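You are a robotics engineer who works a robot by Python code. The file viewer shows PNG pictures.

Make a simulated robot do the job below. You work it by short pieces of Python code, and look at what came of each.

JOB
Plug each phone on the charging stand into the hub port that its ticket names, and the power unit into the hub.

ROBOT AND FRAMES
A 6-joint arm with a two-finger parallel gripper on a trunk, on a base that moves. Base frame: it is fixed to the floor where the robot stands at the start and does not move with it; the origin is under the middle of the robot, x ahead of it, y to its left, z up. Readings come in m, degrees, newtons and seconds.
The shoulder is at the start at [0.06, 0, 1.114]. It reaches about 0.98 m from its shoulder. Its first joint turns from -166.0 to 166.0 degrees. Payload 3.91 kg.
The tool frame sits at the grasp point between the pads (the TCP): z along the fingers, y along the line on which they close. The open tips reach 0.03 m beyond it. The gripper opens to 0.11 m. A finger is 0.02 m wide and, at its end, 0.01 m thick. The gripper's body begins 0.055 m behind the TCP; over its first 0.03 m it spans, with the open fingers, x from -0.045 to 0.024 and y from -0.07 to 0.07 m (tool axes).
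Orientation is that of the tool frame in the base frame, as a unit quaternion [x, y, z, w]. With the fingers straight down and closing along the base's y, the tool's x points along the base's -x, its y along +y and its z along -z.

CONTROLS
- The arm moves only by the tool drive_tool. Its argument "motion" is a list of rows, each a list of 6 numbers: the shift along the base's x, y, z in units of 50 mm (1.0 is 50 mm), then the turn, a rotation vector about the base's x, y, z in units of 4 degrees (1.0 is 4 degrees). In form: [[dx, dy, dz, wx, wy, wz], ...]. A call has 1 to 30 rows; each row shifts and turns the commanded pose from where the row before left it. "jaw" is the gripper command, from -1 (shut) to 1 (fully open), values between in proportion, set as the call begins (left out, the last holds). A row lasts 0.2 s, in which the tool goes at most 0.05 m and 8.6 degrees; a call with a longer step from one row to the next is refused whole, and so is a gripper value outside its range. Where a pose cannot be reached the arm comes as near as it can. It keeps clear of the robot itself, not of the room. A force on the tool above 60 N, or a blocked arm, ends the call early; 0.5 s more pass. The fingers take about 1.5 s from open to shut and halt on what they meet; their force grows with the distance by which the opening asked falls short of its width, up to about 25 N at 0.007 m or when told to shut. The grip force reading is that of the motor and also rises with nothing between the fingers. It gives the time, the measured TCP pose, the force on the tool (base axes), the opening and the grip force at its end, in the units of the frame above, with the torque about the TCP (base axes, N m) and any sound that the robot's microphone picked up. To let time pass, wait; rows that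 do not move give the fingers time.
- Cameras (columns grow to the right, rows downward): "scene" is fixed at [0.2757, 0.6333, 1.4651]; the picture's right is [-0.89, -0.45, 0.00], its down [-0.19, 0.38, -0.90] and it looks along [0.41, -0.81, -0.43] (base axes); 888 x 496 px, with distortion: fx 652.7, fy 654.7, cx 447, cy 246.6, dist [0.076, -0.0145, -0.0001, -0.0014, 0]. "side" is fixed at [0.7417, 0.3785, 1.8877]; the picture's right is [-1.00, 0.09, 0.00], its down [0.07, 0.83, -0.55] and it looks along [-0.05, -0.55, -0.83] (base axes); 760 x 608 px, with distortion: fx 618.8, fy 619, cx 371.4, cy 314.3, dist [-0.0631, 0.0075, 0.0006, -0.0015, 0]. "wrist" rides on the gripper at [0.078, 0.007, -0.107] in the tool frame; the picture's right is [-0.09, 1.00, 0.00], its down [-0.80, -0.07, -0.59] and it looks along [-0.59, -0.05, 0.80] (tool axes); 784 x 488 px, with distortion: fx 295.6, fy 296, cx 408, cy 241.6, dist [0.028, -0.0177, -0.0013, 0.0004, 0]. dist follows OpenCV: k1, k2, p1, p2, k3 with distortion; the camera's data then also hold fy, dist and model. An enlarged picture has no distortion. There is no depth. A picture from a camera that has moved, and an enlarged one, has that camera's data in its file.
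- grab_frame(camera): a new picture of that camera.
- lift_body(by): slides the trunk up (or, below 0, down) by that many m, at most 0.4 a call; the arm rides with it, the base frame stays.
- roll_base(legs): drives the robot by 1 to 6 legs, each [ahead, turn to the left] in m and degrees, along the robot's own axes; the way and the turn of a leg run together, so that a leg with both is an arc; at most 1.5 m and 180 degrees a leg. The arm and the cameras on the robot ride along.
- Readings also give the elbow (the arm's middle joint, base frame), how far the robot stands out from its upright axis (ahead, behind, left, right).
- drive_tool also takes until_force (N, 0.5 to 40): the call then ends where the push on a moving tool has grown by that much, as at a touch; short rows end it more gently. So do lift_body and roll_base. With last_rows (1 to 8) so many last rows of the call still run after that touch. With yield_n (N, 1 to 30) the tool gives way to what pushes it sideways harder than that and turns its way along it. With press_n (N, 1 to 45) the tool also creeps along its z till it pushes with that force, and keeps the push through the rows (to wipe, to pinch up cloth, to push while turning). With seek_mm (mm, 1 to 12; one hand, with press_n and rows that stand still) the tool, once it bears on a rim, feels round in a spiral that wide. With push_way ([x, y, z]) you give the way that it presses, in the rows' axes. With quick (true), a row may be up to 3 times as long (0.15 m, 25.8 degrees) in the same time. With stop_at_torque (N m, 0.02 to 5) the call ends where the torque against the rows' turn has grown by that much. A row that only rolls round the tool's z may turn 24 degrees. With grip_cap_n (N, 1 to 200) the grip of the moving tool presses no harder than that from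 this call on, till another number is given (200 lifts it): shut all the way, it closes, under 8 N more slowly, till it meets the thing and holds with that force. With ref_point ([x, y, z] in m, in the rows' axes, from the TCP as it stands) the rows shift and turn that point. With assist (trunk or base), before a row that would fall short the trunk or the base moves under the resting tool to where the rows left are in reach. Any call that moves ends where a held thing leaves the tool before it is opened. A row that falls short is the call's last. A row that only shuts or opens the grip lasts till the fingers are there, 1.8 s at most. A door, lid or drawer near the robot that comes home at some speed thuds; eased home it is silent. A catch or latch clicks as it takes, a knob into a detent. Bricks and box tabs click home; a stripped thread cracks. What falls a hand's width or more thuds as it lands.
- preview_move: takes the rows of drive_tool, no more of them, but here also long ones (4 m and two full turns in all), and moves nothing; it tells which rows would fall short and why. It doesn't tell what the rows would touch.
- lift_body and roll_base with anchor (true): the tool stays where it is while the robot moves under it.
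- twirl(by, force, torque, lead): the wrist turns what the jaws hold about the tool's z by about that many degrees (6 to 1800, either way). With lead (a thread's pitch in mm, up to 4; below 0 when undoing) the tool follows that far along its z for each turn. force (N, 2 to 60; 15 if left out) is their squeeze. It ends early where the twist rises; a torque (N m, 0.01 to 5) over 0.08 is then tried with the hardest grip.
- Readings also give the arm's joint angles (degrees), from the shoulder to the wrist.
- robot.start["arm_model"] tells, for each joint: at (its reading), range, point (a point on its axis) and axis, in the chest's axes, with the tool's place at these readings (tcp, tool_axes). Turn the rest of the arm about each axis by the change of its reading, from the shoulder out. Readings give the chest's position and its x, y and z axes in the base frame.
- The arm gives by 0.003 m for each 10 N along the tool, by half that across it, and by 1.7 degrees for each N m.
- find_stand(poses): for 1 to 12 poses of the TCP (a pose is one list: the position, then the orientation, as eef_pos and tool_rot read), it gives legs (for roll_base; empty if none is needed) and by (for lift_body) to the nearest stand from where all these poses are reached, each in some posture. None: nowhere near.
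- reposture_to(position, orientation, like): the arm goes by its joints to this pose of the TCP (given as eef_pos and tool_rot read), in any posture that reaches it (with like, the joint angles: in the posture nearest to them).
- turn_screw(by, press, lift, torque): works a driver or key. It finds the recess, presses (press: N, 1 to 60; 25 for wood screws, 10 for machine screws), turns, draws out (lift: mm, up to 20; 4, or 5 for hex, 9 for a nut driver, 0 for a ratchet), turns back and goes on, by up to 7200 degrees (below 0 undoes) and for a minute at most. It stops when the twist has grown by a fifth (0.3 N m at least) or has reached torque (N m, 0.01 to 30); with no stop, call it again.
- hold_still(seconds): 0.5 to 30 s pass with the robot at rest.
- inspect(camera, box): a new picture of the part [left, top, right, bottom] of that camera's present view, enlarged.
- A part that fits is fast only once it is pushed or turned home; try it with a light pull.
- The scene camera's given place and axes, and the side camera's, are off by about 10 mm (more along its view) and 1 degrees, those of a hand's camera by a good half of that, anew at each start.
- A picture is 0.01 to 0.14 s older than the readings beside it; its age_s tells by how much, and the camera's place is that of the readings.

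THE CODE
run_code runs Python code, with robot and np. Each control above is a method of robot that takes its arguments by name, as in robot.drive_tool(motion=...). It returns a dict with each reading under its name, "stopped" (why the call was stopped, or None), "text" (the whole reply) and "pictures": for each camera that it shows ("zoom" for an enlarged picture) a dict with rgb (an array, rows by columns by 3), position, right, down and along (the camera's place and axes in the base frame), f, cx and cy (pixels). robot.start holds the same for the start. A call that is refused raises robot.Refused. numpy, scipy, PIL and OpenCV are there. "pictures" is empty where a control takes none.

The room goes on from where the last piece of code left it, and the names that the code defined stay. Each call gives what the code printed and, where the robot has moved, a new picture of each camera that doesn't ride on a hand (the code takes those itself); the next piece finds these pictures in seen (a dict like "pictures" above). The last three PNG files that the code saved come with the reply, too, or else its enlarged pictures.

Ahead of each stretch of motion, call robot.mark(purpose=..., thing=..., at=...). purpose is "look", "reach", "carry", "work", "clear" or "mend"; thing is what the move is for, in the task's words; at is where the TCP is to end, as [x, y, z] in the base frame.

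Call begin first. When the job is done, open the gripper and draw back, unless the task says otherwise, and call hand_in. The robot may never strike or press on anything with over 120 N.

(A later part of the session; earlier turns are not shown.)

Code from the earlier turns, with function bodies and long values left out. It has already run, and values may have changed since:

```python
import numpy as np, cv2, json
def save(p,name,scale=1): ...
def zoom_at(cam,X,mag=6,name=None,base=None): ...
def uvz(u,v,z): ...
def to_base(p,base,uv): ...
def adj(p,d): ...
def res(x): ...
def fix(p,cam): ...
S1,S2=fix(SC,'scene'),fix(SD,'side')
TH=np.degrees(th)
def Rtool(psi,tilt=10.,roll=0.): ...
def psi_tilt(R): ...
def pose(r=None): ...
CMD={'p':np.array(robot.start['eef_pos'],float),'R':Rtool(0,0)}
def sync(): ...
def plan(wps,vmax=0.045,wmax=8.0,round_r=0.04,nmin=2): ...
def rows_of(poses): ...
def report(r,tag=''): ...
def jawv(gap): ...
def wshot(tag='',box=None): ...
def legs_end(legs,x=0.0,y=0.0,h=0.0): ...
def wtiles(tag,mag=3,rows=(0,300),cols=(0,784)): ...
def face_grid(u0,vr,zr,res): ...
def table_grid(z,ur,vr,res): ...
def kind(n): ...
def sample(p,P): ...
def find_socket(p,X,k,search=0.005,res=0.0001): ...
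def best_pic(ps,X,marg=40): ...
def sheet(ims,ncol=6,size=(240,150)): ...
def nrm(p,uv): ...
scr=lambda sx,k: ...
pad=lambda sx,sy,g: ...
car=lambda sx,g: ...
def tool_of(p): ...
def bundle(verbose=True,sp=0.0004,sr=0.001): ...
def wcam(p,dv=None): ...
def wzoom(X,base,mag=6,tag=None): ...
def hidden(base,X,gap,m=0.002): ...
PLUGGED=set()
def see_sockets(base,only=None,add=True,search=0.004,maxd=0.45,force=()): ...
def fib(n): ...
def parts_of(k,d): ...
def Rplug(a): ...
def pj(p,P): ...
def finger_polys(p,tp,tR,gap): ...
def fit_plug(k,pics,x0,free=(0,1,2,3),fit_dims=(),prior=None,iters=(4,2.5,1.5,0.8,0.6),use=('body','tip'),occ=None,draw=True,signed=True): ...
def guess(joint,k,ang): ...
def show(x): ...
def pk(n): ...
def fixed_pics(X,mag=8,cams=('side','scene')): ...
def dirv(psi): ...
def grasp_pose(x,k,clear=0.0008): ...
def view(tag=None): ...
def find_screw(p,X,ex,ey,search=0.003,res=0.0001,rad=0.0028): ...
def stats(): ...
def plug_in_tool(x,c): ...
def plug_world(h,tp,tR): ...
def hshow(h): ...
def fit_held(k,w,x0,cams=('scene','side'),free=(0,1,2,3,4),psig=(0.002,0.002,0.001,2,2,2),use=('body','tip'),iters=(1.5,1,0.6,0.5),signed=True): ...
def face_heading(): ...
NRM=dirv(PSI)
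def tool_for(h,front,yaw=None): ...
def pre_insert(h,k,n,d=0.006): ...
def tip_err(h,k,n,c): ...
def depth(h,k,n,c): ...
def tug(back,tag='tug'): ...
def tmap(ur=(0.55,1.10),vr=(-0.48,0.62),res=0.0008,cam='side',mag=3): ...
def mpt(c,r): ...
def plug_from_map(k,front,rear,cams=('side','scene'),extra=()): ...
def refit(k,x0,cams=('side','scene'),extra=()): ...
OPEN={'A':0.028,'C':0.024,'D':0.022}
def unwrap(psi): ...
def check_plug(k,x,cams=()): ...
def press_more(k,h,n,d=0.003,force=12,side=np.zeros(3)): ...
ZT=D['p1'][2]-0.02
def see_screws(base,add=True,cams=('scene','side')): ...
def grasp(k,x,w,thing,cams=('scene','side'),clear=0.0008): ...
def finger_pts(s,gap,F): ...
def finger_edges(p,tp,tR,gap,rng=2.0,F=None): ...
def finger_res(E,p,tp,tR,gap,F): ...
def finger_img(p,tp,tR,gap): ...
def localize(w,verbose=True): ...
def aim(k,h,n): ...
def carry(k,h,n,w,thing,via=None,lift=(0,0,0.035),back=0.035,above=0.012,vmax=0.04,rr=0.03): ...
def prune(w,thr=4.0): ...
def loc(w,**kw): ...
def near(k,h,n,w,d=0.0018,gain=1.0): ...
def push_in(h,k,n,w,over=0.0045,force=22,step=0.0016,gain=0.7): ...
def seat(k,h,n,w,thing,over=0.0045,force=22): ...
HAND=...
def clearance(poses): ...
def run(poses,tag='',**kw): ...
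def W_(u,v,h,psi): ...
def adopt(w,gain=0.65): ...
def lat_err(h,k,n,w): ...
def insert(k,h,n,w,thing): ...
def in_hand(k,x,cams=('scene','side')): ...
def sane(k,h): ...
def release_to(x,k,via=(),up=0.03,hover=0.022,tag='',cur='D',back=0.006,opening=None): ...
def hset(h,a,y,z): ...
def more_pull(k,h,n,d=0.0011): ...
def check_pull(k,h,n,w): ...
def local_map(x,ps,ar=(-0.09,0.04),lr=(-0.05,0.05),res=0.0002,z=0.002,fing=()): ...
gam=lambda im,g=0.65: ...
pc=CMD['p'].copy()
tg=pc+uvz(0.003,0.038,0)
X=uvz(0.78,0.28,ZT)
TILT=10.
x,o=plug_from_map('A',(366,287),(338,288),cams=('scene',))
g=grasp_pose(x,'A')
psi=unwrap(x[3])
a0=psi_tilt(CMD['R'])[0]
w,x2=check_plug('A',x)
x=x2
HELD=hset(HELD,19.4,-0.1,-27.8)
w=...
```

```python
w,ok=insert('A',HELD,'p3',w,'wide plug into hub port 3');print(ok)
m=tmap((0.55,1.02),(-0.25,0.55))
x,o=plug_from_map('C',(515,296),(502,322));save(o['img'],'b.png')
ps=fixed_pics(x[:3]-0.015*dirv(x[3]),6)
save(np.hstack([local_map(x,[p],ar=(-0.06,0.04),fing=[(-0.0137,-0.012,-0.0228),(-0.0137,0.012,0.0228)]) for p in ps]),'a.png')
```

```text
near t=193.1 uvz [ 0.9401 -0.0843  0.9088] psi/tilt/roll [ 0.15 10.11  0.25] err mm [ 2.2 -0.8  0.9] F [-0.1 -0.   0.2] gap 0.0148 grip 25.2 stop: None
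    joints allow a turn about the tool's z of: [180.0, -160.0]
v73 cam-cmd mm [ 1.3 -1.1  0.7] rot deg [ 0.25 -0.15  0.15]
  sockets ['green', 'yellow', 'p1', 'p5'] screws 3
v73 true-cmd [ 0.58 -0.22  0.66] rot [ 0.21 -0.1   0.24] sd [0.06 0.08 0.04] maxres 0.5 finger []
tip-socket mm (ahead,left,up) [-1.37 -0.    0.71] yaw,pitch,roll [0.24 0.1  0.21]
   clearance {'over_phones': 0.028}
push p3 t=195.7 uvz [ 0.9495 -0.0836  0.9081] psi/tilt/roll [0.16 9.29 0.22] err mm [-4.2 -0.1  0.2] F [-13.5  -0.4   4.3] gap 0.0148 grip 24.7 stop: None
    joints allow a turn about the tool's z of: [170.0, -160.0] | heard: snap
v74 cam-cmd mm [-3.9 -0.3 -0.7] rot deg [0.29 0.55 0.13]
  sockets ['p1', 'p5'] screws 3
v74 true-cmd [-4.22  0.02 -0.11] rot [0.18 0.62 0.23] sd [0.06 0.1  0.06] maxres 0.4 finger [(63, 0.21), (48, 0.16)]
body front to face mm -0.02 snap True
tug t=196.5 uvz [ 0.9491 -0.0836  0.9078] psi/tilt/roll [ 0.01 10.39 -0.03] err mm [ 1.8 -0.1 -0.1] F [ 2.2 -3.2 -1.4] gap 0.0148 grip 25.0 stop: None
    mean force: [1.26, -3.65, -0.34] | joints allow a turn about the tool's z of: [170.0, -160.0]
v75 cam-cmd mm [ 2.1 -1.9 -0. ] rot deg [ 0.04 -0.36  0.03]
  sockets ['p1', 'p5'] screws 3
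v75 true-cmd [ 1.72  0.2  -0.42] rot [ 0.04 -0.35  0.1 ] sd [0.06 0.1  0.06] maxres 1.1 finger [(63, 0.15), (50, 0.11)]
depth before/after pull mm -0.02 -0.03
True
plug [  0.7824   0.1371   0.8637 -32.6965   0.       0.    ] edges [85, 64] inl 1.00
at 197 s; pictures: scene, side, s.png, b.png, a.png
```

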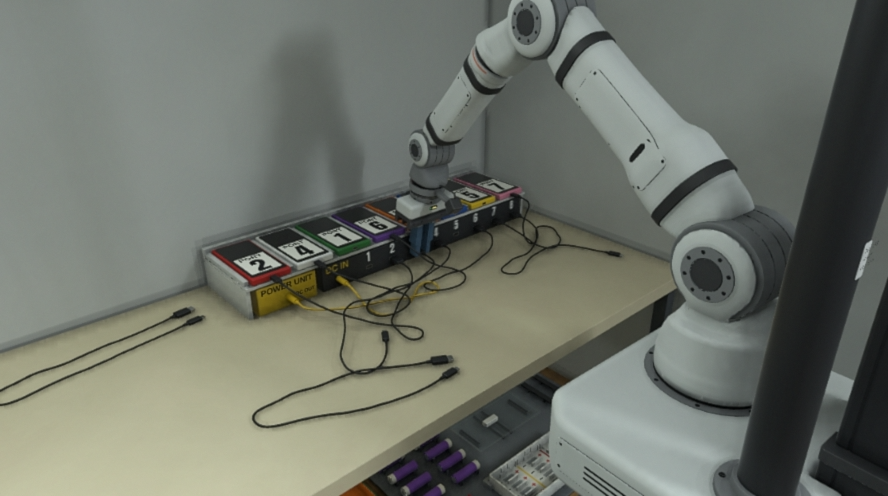

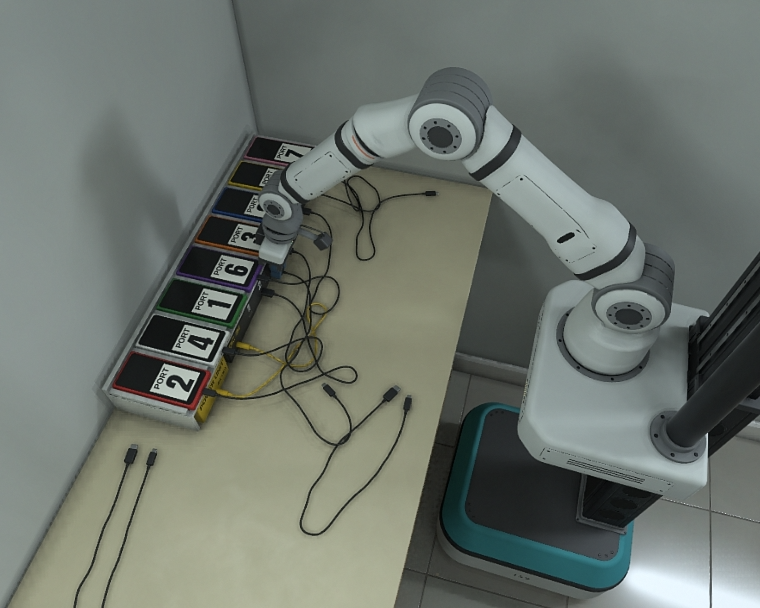

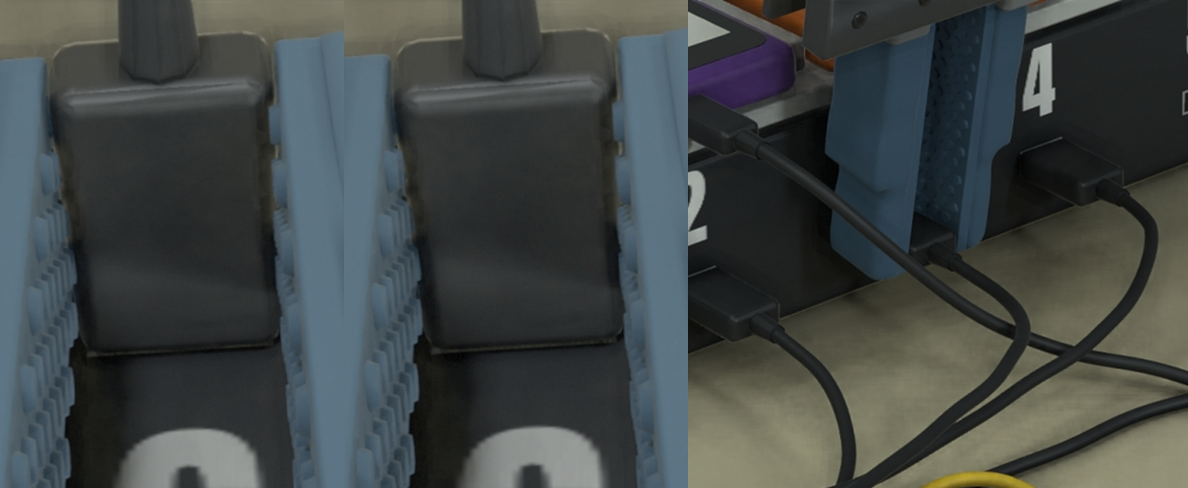

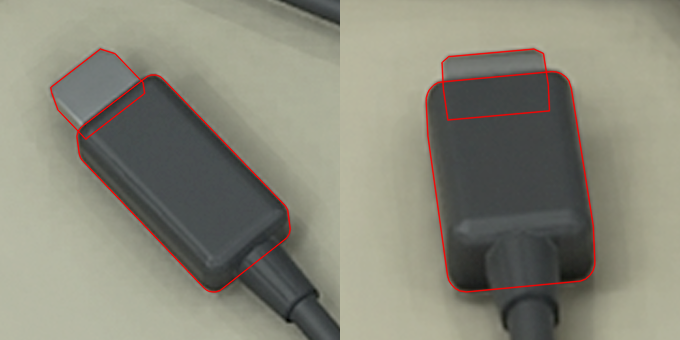

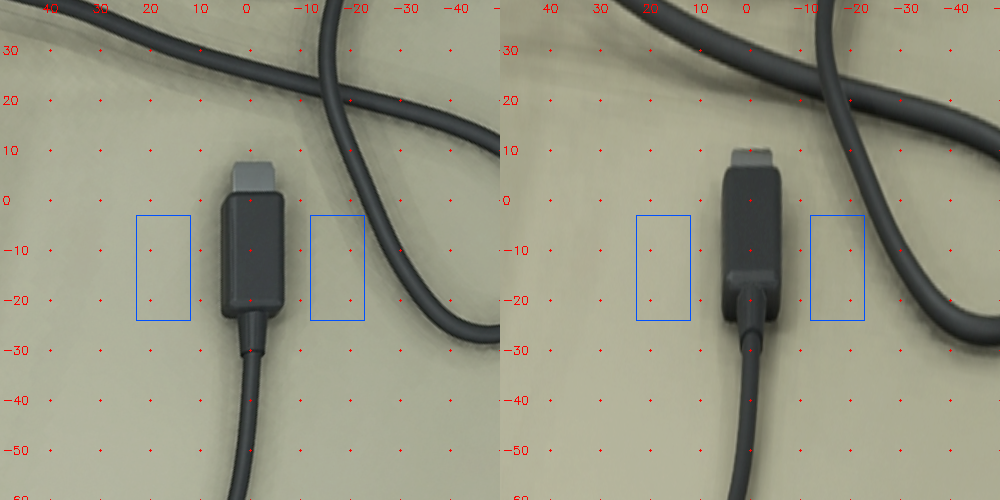

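```python
r=release_to(x,'C',tag='small plug of the cable in port 3',cur='A',up=0.06,back=0.008,via=[W_(0.86,-0.02,0.135,-12),W_(0.775,0.135,0.11,-31)],opening=0.019)
w,x2=check_plug('C',x);assert np.linalg.norm(x2[:3]-x[:3])<0.002
x=x2
w,HELD=grasp('C',x,w,'small plug of the cable in port 3',clear=0.0007);sane('C',HELD)
```

```text
open t=197.3 uvz [ 0.9479 -0.0824  0.9058] psi/tilt/roll [ 0.01 10.39 -0.03] err mm [ 0.6  1.  -2.1] F [0.3 0.1 0. ] gap 0.028 grip 0.1 stop: None
    mean force: [0.45, -1.6, -0.28] | joints allow a turn about the tool's z of: [170.0, -160.0]
   clearance {}
pre small plug of the cable in port 3 t=199.9 uvz [0.767  0.147  0.9121] psi/tilt/roll [-32.51   9.95  -0.1 ] err mm [ 0.6 -0.3 -2. ] F [-0.6 -0.1 -0.7] gap 0.0191 grip 0.1 stop: None
    joints allow a turn about the tool's z of: [90.0, -250.0]
v76 cam-cmd mm [ 1.6 -1.2 -0.1] rot deg [-0.08  0.13 -0.01]
  sockets [] screws 4
v76 true-cmd [ 1.52  0.68 -0.38] rot [-0.05  0.13  0.09] sd [0.14 0.23 0.24] maxres 0.3 finger [(45, 0.22), (93, 0.21)]
was [  0.7824   0.1371   0.8637 -32.6965   0.       0.    ] 
now [  0.7824   0.1372   0.8637 -32.6508   0.       0.    ] edges [84] inl 0.98
down t=201.4 uvz [0.7663 0.147  0.8911] psi/tilt/roll [-32.51   9.95  -0.1 ] err mm [-0.2 -0.4 -0.9] F [-0.1  1.   1.8] gap 0.0195 grip 0.0 stop: None
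    joints allow a turn about the tool's z of: [90.0, -250.0]
close t=202.4 uvz [0.7663 0.147  0.8911] psi/tilt/roll [-32.5    9.8   -0.05] err mm [-0.2 -0.3 -0.9] F [-0.1 -0.5  3.4] gap 0.0109 grip 25.2 stop: None
    mean force: [0.22, 0.39, 1.38] | joints allow a turn about the tool's z of: [90.0, -250.0]
v77 cam-cmd mm [ 0.1 -0.4  0.6] rot deg [-0.12  0.07  0.12]
  sockets [] screws 4
v77 true-cmd [ 0.42  0.46 -0.11] rot [-0.01  0.15  0.13] sd [0.13 0.21 0.24] maxres 0.3 finger [(45, 0.22), (92, 0.25)]
finger clearance mm 0.60 expected in hand [ 18.86   0.   -28.59  -0.     0.11   0.09]
plug [  0.7834   0.1374   0.8633 -32.495    0.       0.    ] in hand [ 19.52   0.13 -28.59   0.02   0.11   0.09] edges [37] inl 0.76
at 202 s; pictures: scene, side, a.png, g.png
```

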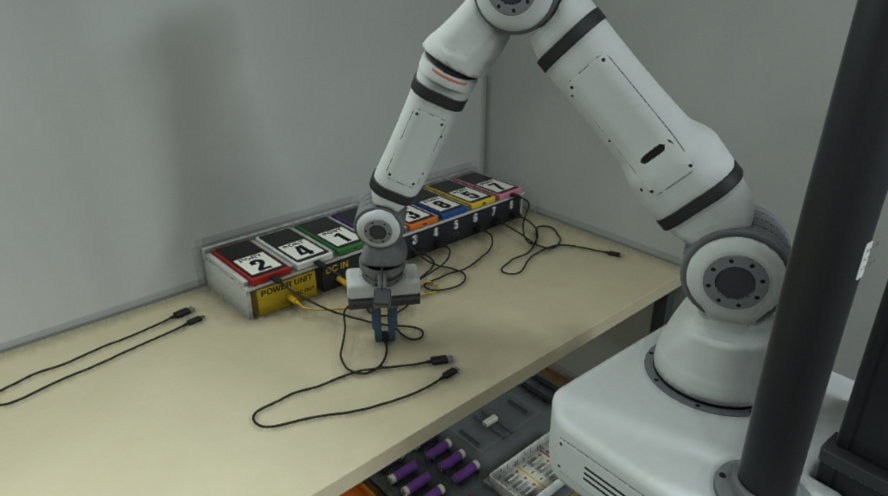

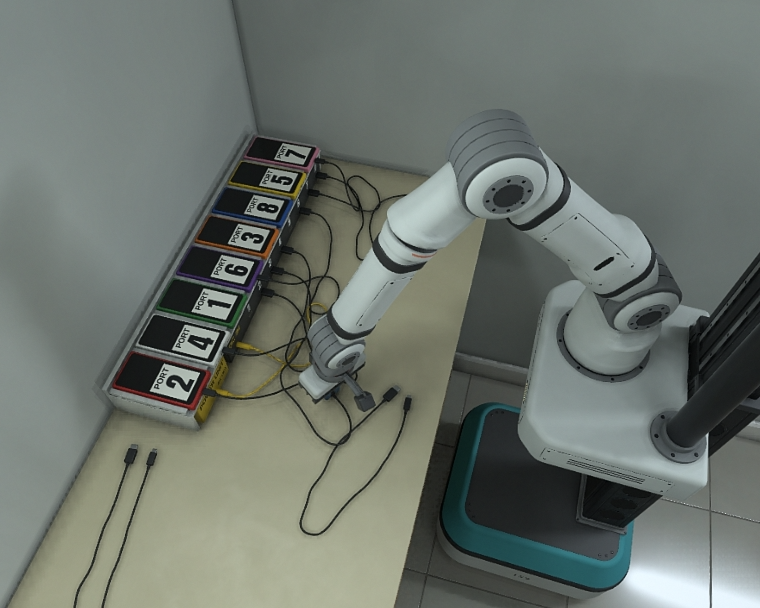

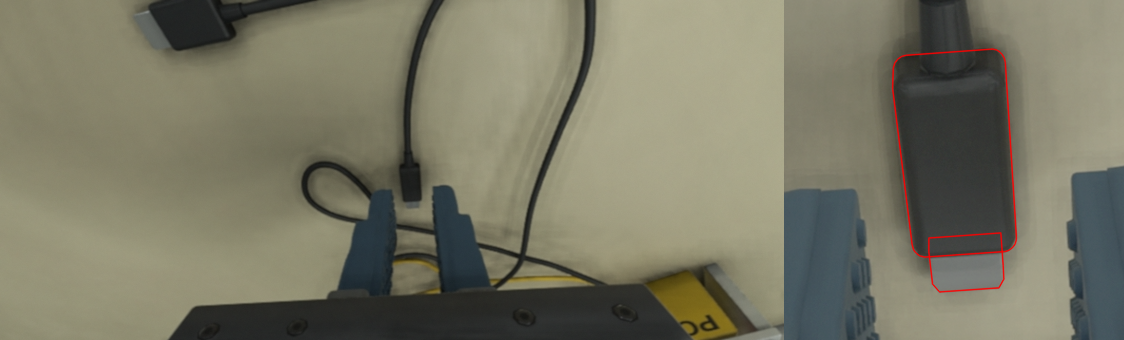

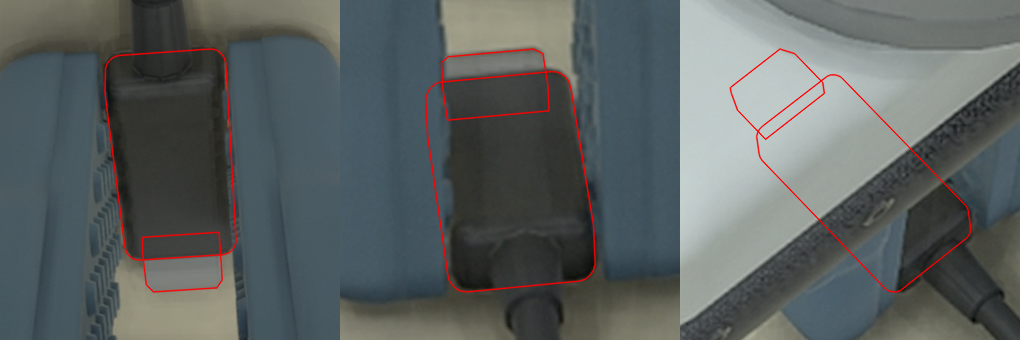

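```python
HELD=hset(HELD,18.9,0.08,-27.97)
w,H2=carry('C',HELD,'orange',w,'small plug to the orange phone (port 3)',lift=(0.0,-0.015,0.07),via=[(0.80,0.0,0.13),(0.87,-0.10,0.125)],back=0.028,above=0.006,rr=0.04,vmax=0.03)
save(tmap((0.55,1.02),(-0.25,0.55)),'m.png')
```

```text
clearance {}
to orange t=206.3 uvz [ 0.9356 -0.1105  0.9568] psi/tilt/roll [ 0.22  9.84 -0.16] err mm [-1.5  0.1 -0.2] F [0.5 0.5 0.8] gap 0.0109 grip 24.9 stop: None
    joints allow a turn about the tool's z of: [180.0, -160.0]
v78 cam-cmd mm [-1.5 -1.  -0.2] rot deg [ 0.06 -0.1   0.31]
  sockets ['green', 'orange', 'blue', 'yellow', 'p1', 'p5'] screws 3
v78 true-cmd [-1.26  0.27 -0.38] rot [0.02 0.02 0.36] sd [0.05 0.07 0.05] maxres 0.4 finger []
tip-socket mm (ahead,left,up) [-7.27  0.44 -0.38] yaw,pitch,roll [ 0.36 -0.02  0.02]
plug [ 0.9546 -0.1102  0.9288  0.3936  1.2195  0.0203] in hand [ 18.83   0.07 -27.8    0.23   1.35   0.09] edges [33, 3] inl 0.92
tip-socket mm (ahead,left,up) [-7.34  0.45 -0.08] yaw,pitch,roll [0.57 1.22 0.02]
at 206 s; pictures: scene, side, a.png, m.png
```

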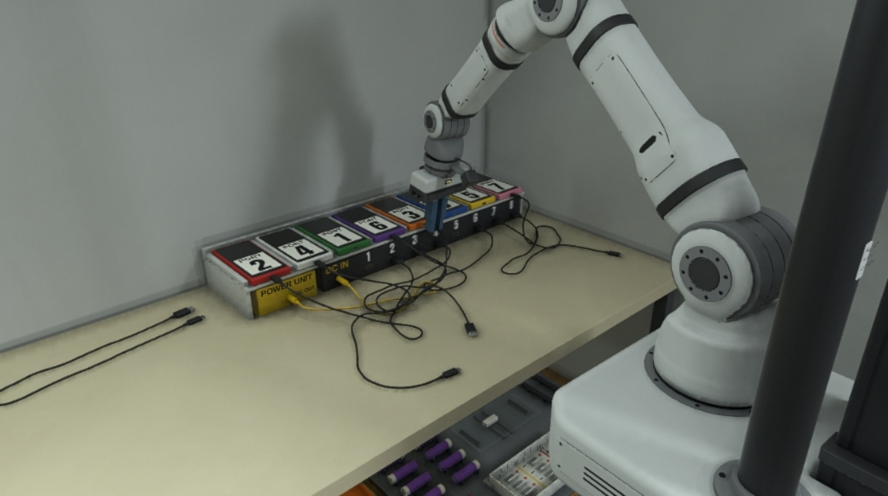

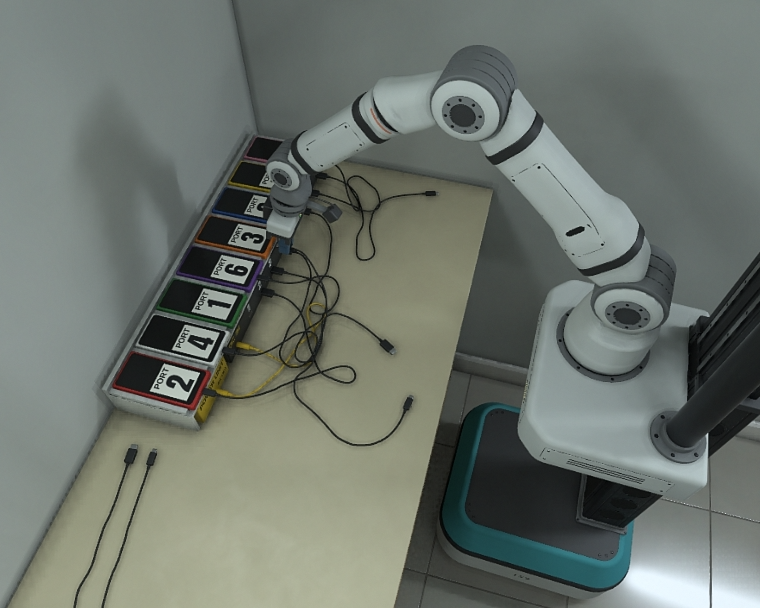

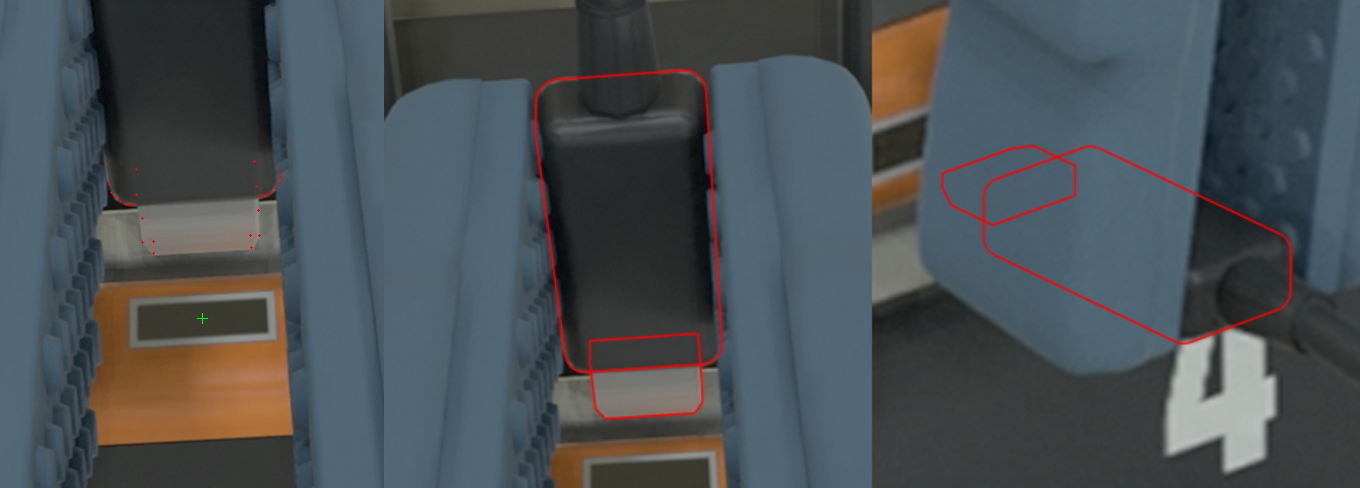

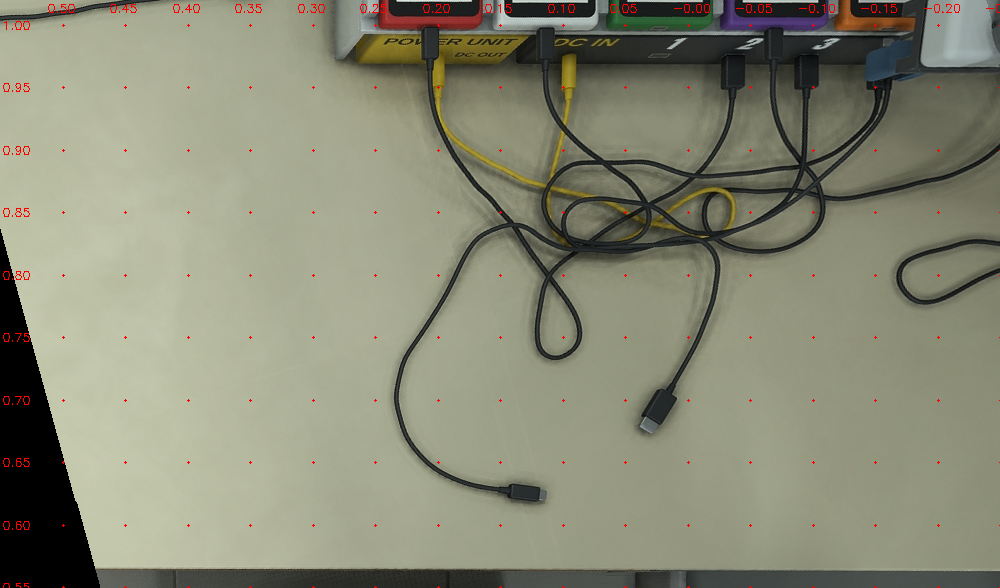

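```python
w,ok=insert('C',HELD,'orange',w,'small plug into the orange phone');print(ok)
m=tmap((0.55,1.02),(-0.48,0.35));save(m,'m.png')
X=uvz(0.84,0.04,ZT+0.015)
save(np.hstack([gam(zoom_at('side',X,6,base=S2)['rgb'][50:548]),gam(zoom_at('scene',X,5,base=S1)['rgb'])]),'b.png')
```

```text
clearance {}
push orange t=208.8 uvz [ 0.9498 -0.1113  0.9567] psi/tilt/roll [-0.33  9.36 -0.08] err mm [-4.4 -0.7 -0.3] F [-9.6 -0.1 -0.7] gap 0.0109 grip 25.3 stop: None
    joints allow a turn about the tool's z of: [180.0, -160.0] | heard: snap
v79 cam-cmd mm [-1.7 -1.4  0.4] rot deg [ 0.12  0.65 -0.17]
  sockets ['green', 'blue', 'yellow', 'p1', 'p5'] screws 3
v79 true-cmd [-3.33 -0.03  0.12] rot [ 0.06  0.66 -0.12] sd [0.05 0.09 0.04] maxres 0.6 finger []
body front to face mm 0.85 snap True
tug t=210.1 uvz [ 0.9498 -0.1111  0.957 ] psi/tilt/roll [-0.35 10.06 -0.06] err mm [ 0.6 -0.5  0. ] F [ 1.3 -0.   0.7] gap 0.0109 grip 24.9 stop: None
    mean force: [0.62, -0.09, 0.58] | joints allow a turn about the tool's z of: [180.0, -160.0]
v80 cam-cmd mm [ 0.6 -1.4  0.3] rot deg [ 0.12 -0.12 -0.23]
  sockets ['green', 'blue', 'yellow', 'p1', 'p5'] screws 3
v80 true-cmd [ 0.36  0.04 -0.17] rot [ 0.01 -0.09 -0.15] sd [0.05 0.09 0.04] maxres 0.6 finger []
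depth before/after pull mm 0.85 -0.02
True
at 210 s; pictures: scene, side, s.png, m.png, b.png
```

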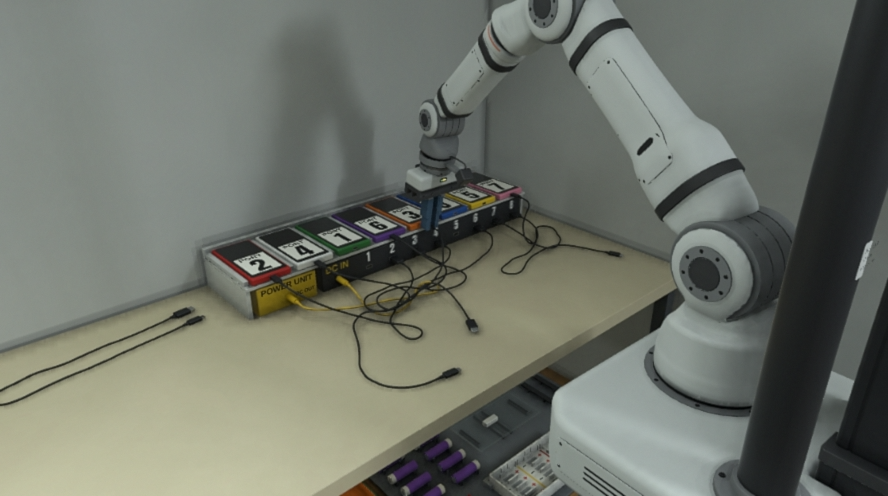

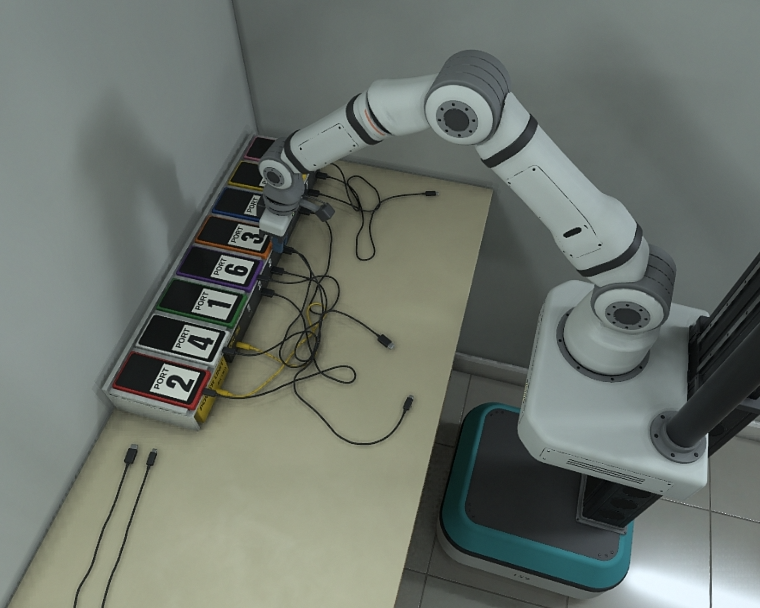

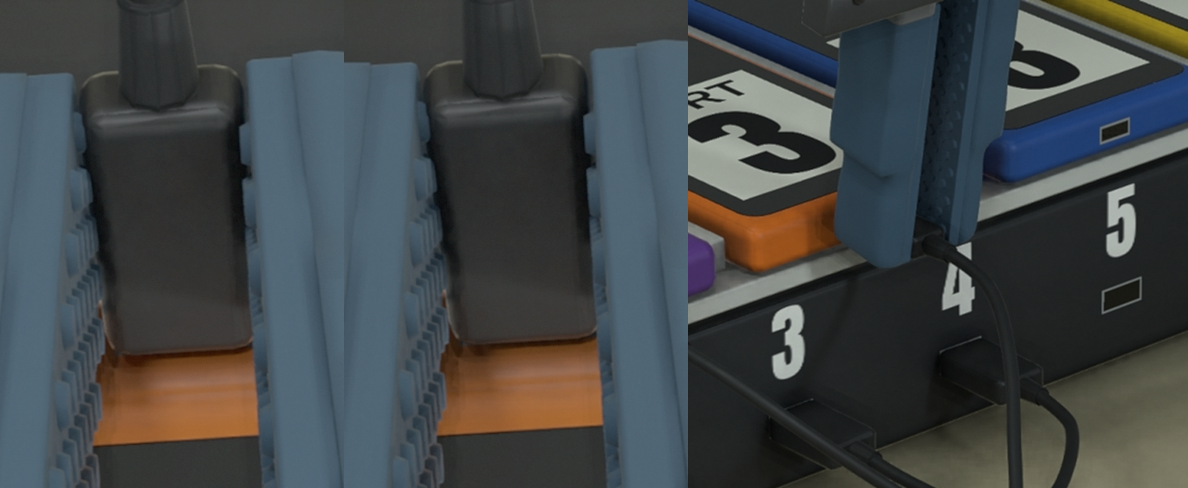

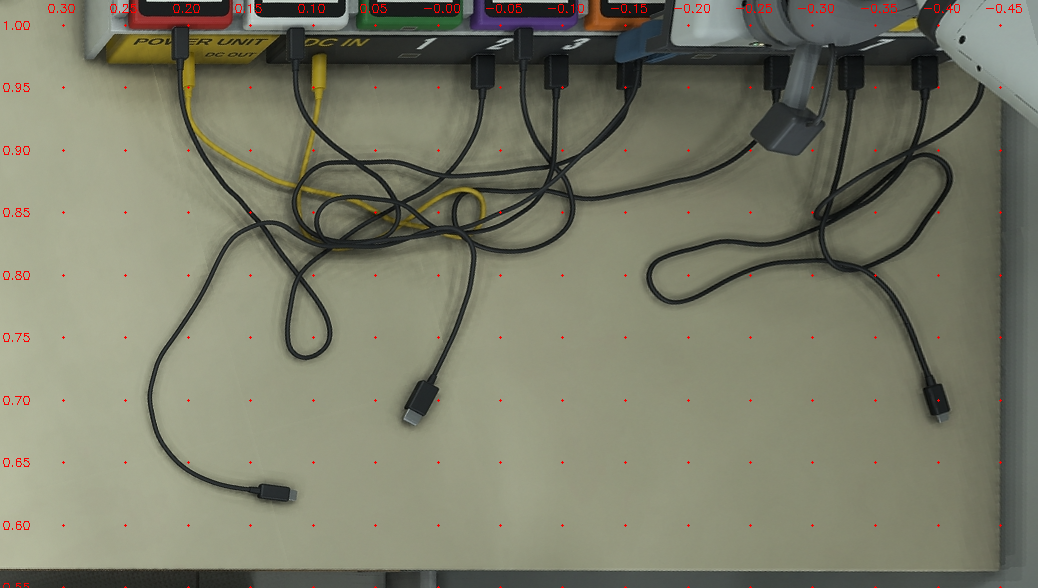

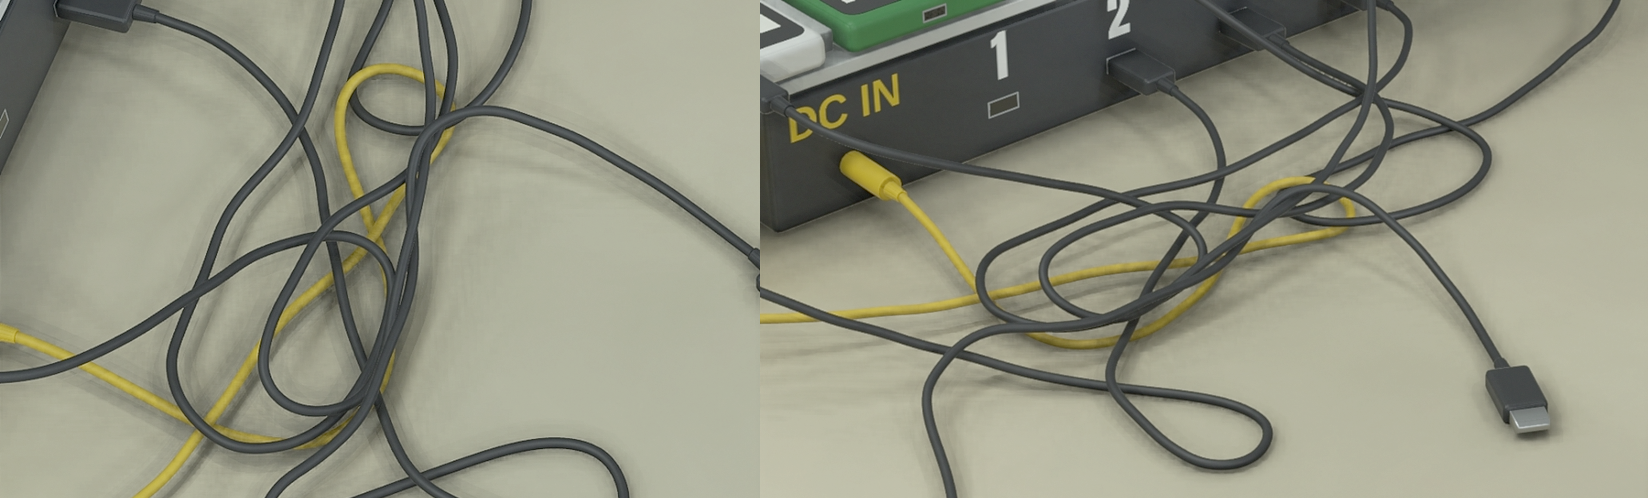

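```python
x,o=plug_from_map('A',(415,411),(429,384))
pics=fixed_pics(x[:3]-0.01*dirv(x[3]),8)
x6,d_,o=fit_plug('A',pics,x,free=(0,1,2,3,4,5),use=('body',),iters=(2,1.5,1,0.7,0.5));print(show(x6),o['info']);save(cv2.resize(o['img'],None,fx=1.5,fy=1.5),'b.png')
g=grasp_pose(x6,'A');psi=unwrap(x6[3]);p0=CMD['p'].copy()
poses=plan([(p0+[0,0,0.025]-NRM*0.006,TH,TILT),W_(0.76,-0.015,0.125,130),(g+[0,0,0.04],psi,TILT),(g,psi,TILT)],round_r=0.025)
print(len(poses),robot.preview_move(motion=rows_of(poses))['text'])
```

```text
plug [  0.6903   0.0194   0.8641 151.4079   0.       0.    ] edges [95, 76] inl 0.99
[  0.6903   0.0194   0.8643 151.1969   0.5626  -0.1138] edges [96, 75] inl 1.00
22 every row is in reach
at 210 s; pictures: scene, side, b.png
```

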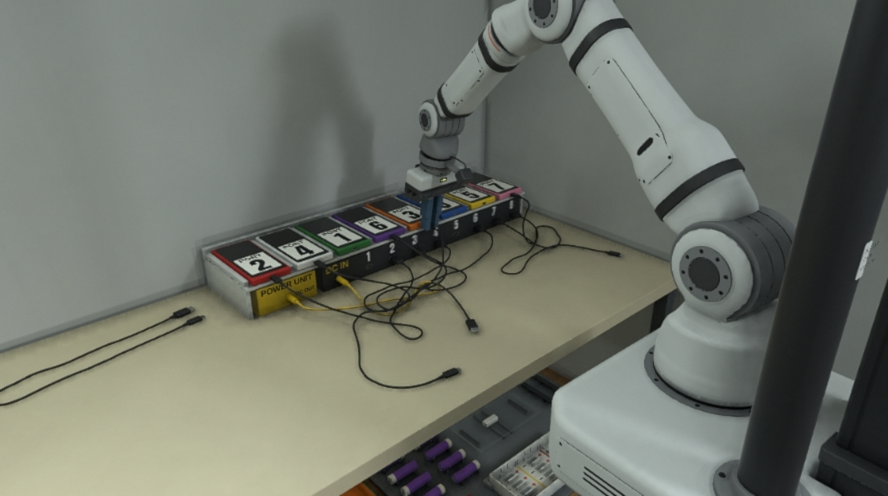

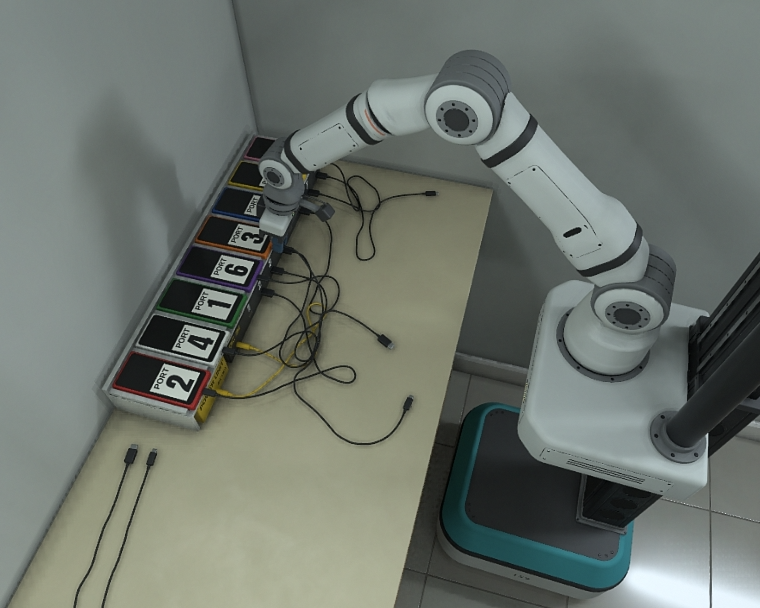

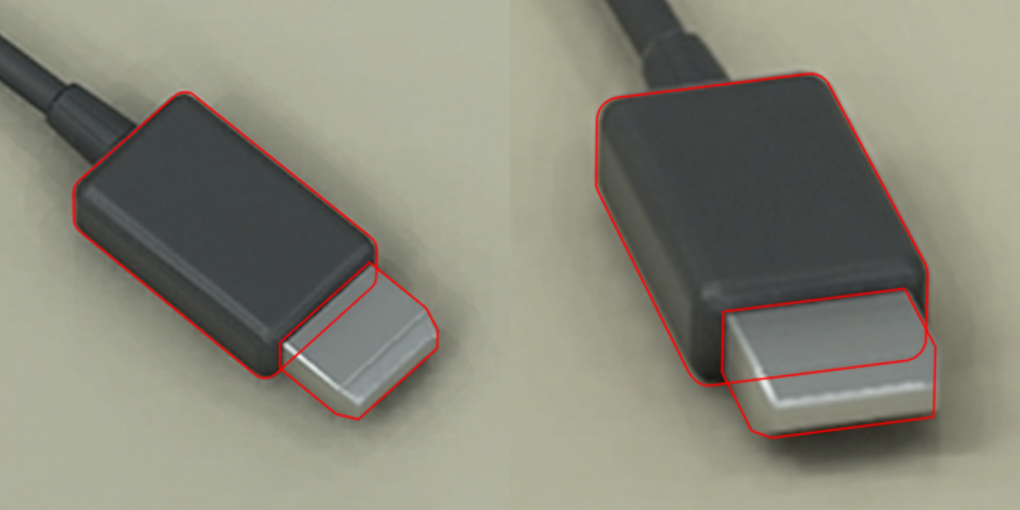

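```python
import inspect as _i
print(show(x)); print(PLUGGED); print(HAND)
```

```text
[  0.6903   0.0194   0.8641 151.4079   0.       0.    ]
{'p7', 'p3', 'dcout', 'orange', 'pink', 'p4', 'p2', 'purple', 'red', 'p8', 'white', 'dcin', 'p6'}
[[-0.025  -0.061  -0.055 ]
 [-0.025  -0.061  -0.11  ]
 [-0.025   0.061  -0.055 ]
 [-0.025   0.061  -0.11  ]
 [ 0.025  -0.061  -0.055 ]
 [ 0.025  -0.061  -0.11  ]
 [ 0.025   0.061  -0.055 ]
 [ 0.025   0.061  -0.11  ]
 [-0.046  -0.02   -0.065 ]
 [-0.046  -0.02   -0.105 ]
 [-0.046   0.02   -0.065 ]
 [-0.046   0.02   -0.105 ]
 [ 0.115  -0.025  -0.1   ]
 [ 0.115  -0.025  -0.15  ]
 [ 0.115   0.025  -0.1   ]
 [ 0.115   0.025  -0.15  ]
 [ 0.066   0.     -0.205 ]
 [ 0.0572  0.033  -0.205 ]
 [ 0.033   0.0572 -0.205 ]
 [ 0.      0.066  -0.205 ]
 [-0.033   0.0572 -0.205 ]
 [-0.0572  0.033  -0.205 ]
 [-0.066   0.     -0.205 ]
 [-0.0572 -0.033  -0.205 ]
 [-0.033  -0.0572 -0.205 ]
 [-0.     -0.066  -0.205 ]
 [ 0.033  -0.0572 -0.205 ]
 [ 0.0572 -0.033  -0.205 ]]
at 210 s; pictures: none, as the robot has not moved
```

```python
from PIL import Image
a=robot.grab_frame(camera='side')['pictures']['side']['rgb'];b=robot.grab_frame(camera='scene')['pictures']['scene']['rgb'];c=robot.grab_frame(camera='wrist')['pictures']['wrist']['rgb']
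Image.fromarray(a).save('s1.png');Image.fromarray(b).save('s2.png');Image.fromarray(c).save('s3.png')
```

```text
at 210 s; pictures: s1.png, s2.png, s3.png
```

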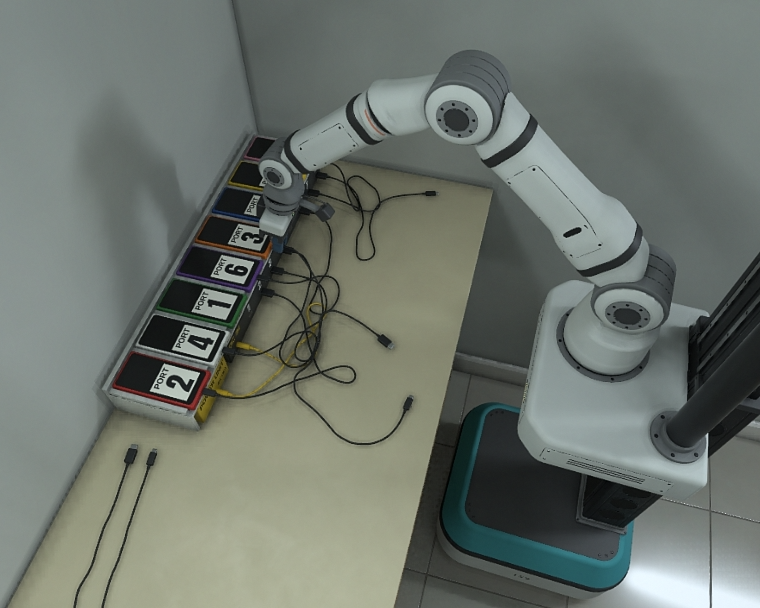

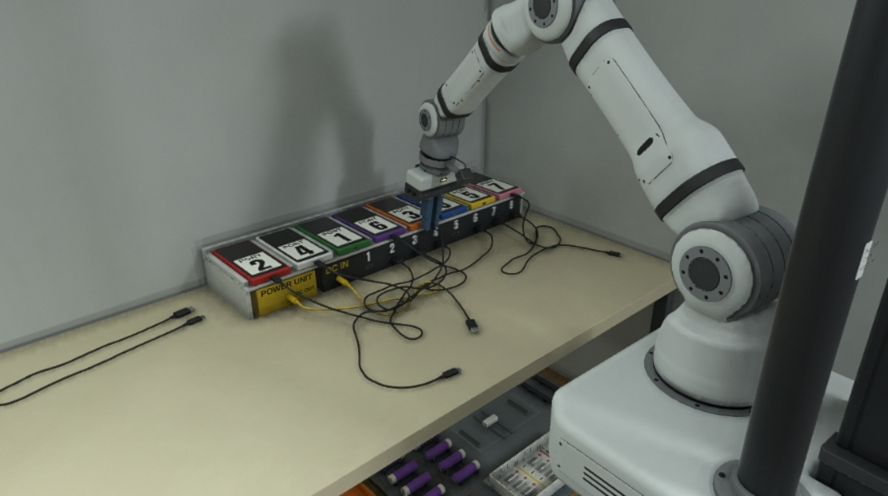

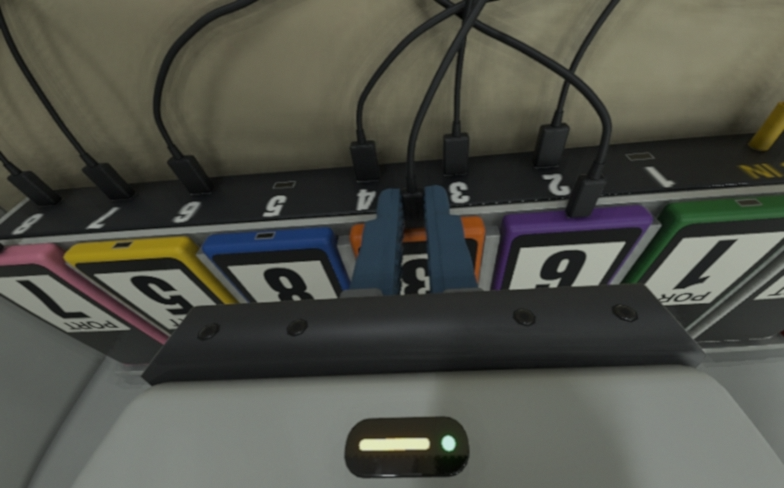

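```python
m=tmap((0.58,1.02),(-0.46,0.30),res=0.0006)
save(gam(m) if callable(gam) else m,'m.png')
x,o=refit('A',x);save(o['img'],'f.png')
```

```text
plug [  0.6903   0.0193   0.8641 151.4302   0.       0.    ] edges [95, 76] inl 0.99
at 210 s; pictures: m.png, f.png
```

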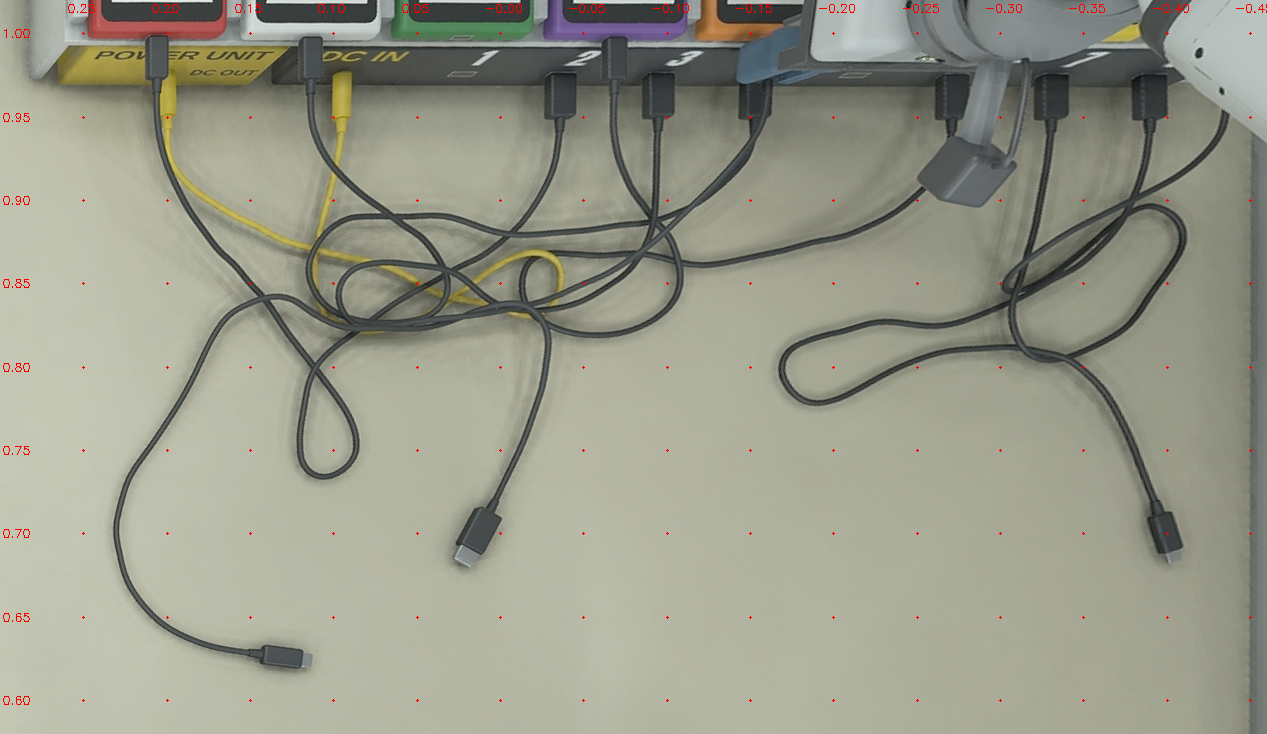

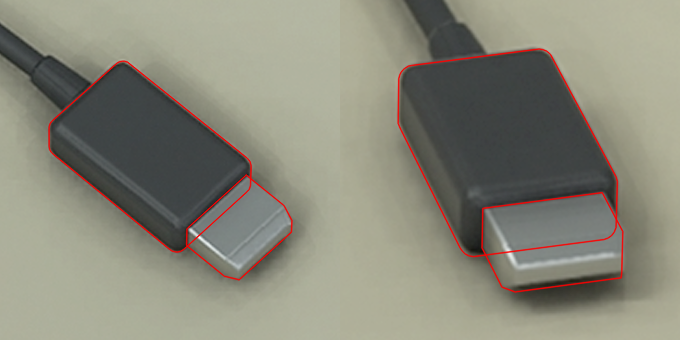

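```python
r=release_to(x,'A',tag="wide plug of the yellow phone's cable",cur='C',up=0.025,via=[W_(0.76,-0.015,0.125,130)])
w,x=check_plug('A',x)
```

```text
open t=210.9 uvz [ 0.9498 -0.1111  0.9566] psi/tilt/roll [-0.34 10.04  0.05] err mm [ 0.6 -0.5 -0.4] F [ 0.2  0.1 -0.4] gap 0.024 grip 0.0 stop: None
    mean force: [0.42, 0.06, 0.03] | joints allow a turn about the tool's z of: [180.0, -160.0]
   clearance {}
pre wide plug of the yellow phone's cable t=215.8 uvz [0.7102 0.0081 0.9132] psi/tilt/roll [151.46   9.85   0.02] err mm [ 2.3 -1.7 -0.9] F [ 0.4  0.4 -0.4] gap 0.0281 grip 0.1 stop: None
    joints allow a turn about the tool's z of: [330.0, -10.0]
v81 cam-cmd mm [ 0.3 -0.7 -0.9] rot deg [-0.05 -0.04  0.13]
  sockets [] screws 7
v81 true-cmd [ 1.96 -0.76 -1.28] rot [-0.04 -0.05  0.05] sd [0.1  0.23 0.21] maxres 0.8 finger [(92, 0.17), (97, 0.18)]
was [  0.6903   0.0193   0.8641 151.4302   0.       0.    ] 
now [  0.6901   0.0194   0.8641 151.6418   0.       0.    ] edges [99] inl 0.93
at 216 s; pictures: scene, side, a.png
```

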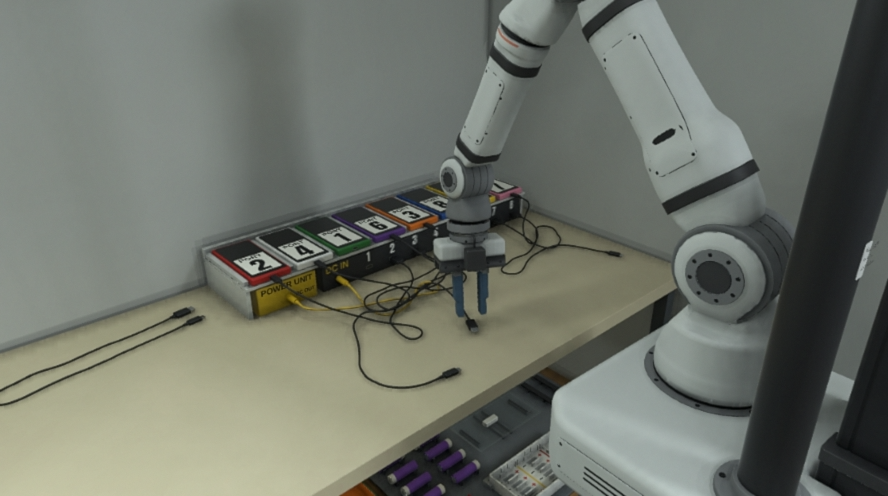

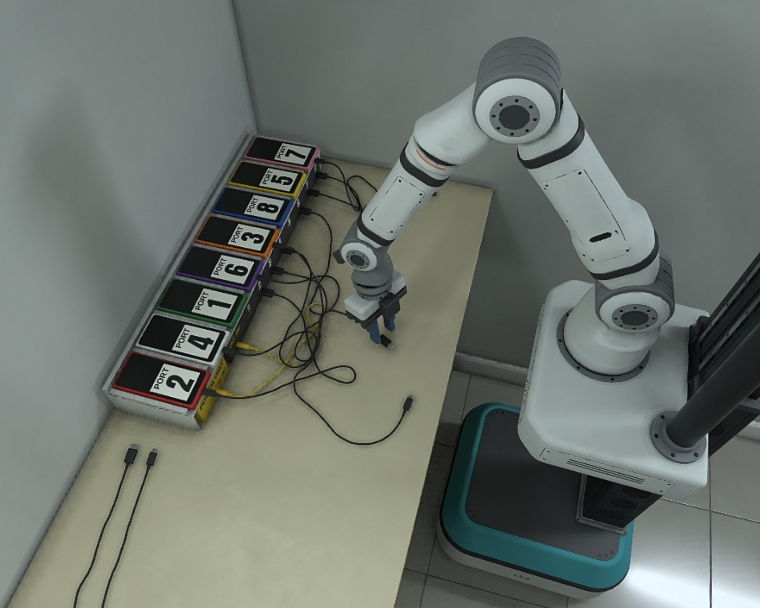

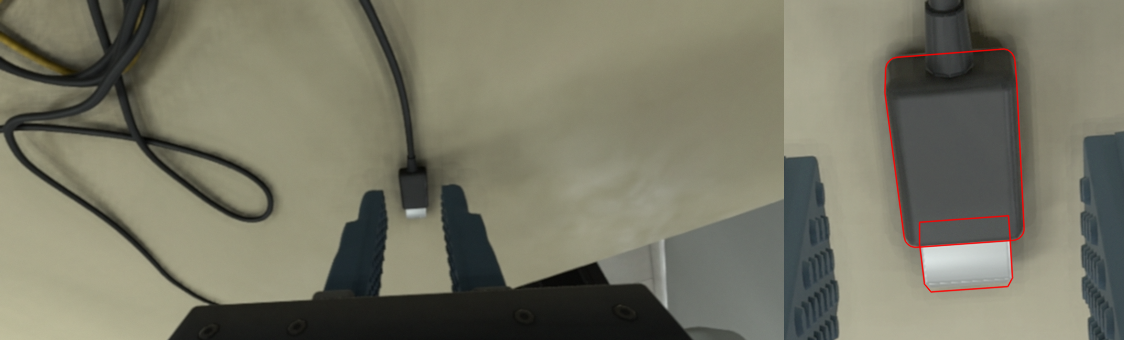

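```python
w,HELD=grasp('A',x,w,"wide plug of the yellow phone's cable",clear=0.0009);sane('A',HELD)
```

```text
down t=217.2 uvz [0.7071 0.0107 0.8928] psi/tilt/roll [151.46   9.85   0.02] err mm [-0.6  0.8  0.6] F [-0.7 -0.5  0.4] gap 0.0281 grip 0.1 stop: None
    joints allow a turn about the tool's z of: [330.0, -10.0]
close t=218.0 uvz [0.707  0.0102 0.8924] psi/tilt/roll [152.08   9.85  -0.03] err mm [-0.7  0.3  0.2] F [-0.8  0.2  0. ] gap 0.0148 grip 25.1 stop: None
    mean force: [-0.01, 0.01, -0.14] | joints allow a turn about the tool's z of: [330.0, -10.0]
v82 cam-cmd mm [-1.7  1.1 -0.1] rot deg [-0.07 -0.07  0.23]
  sockets [] screws 7
v82 true-cmd [-0.13  1.27  0.21] rot [-0.03 -0.07  0.32] sd [0.1  0.21 0.21] maxres 0.7 finger [(60, 0.15), (83, 0.1)]
finger clearance mm 1.11 expected in hand [ 19.34   0.   -28.46   0.     0.07   0.01]
plug [  0.6907   0.0201   0.8639 151.9638   0.       0.    ] in hand [ 19.12   0.07 -28.46   0.     0.07   0.01] edges [46] inl 0.76
at 218 s; pictures: scene, side, g.png
```

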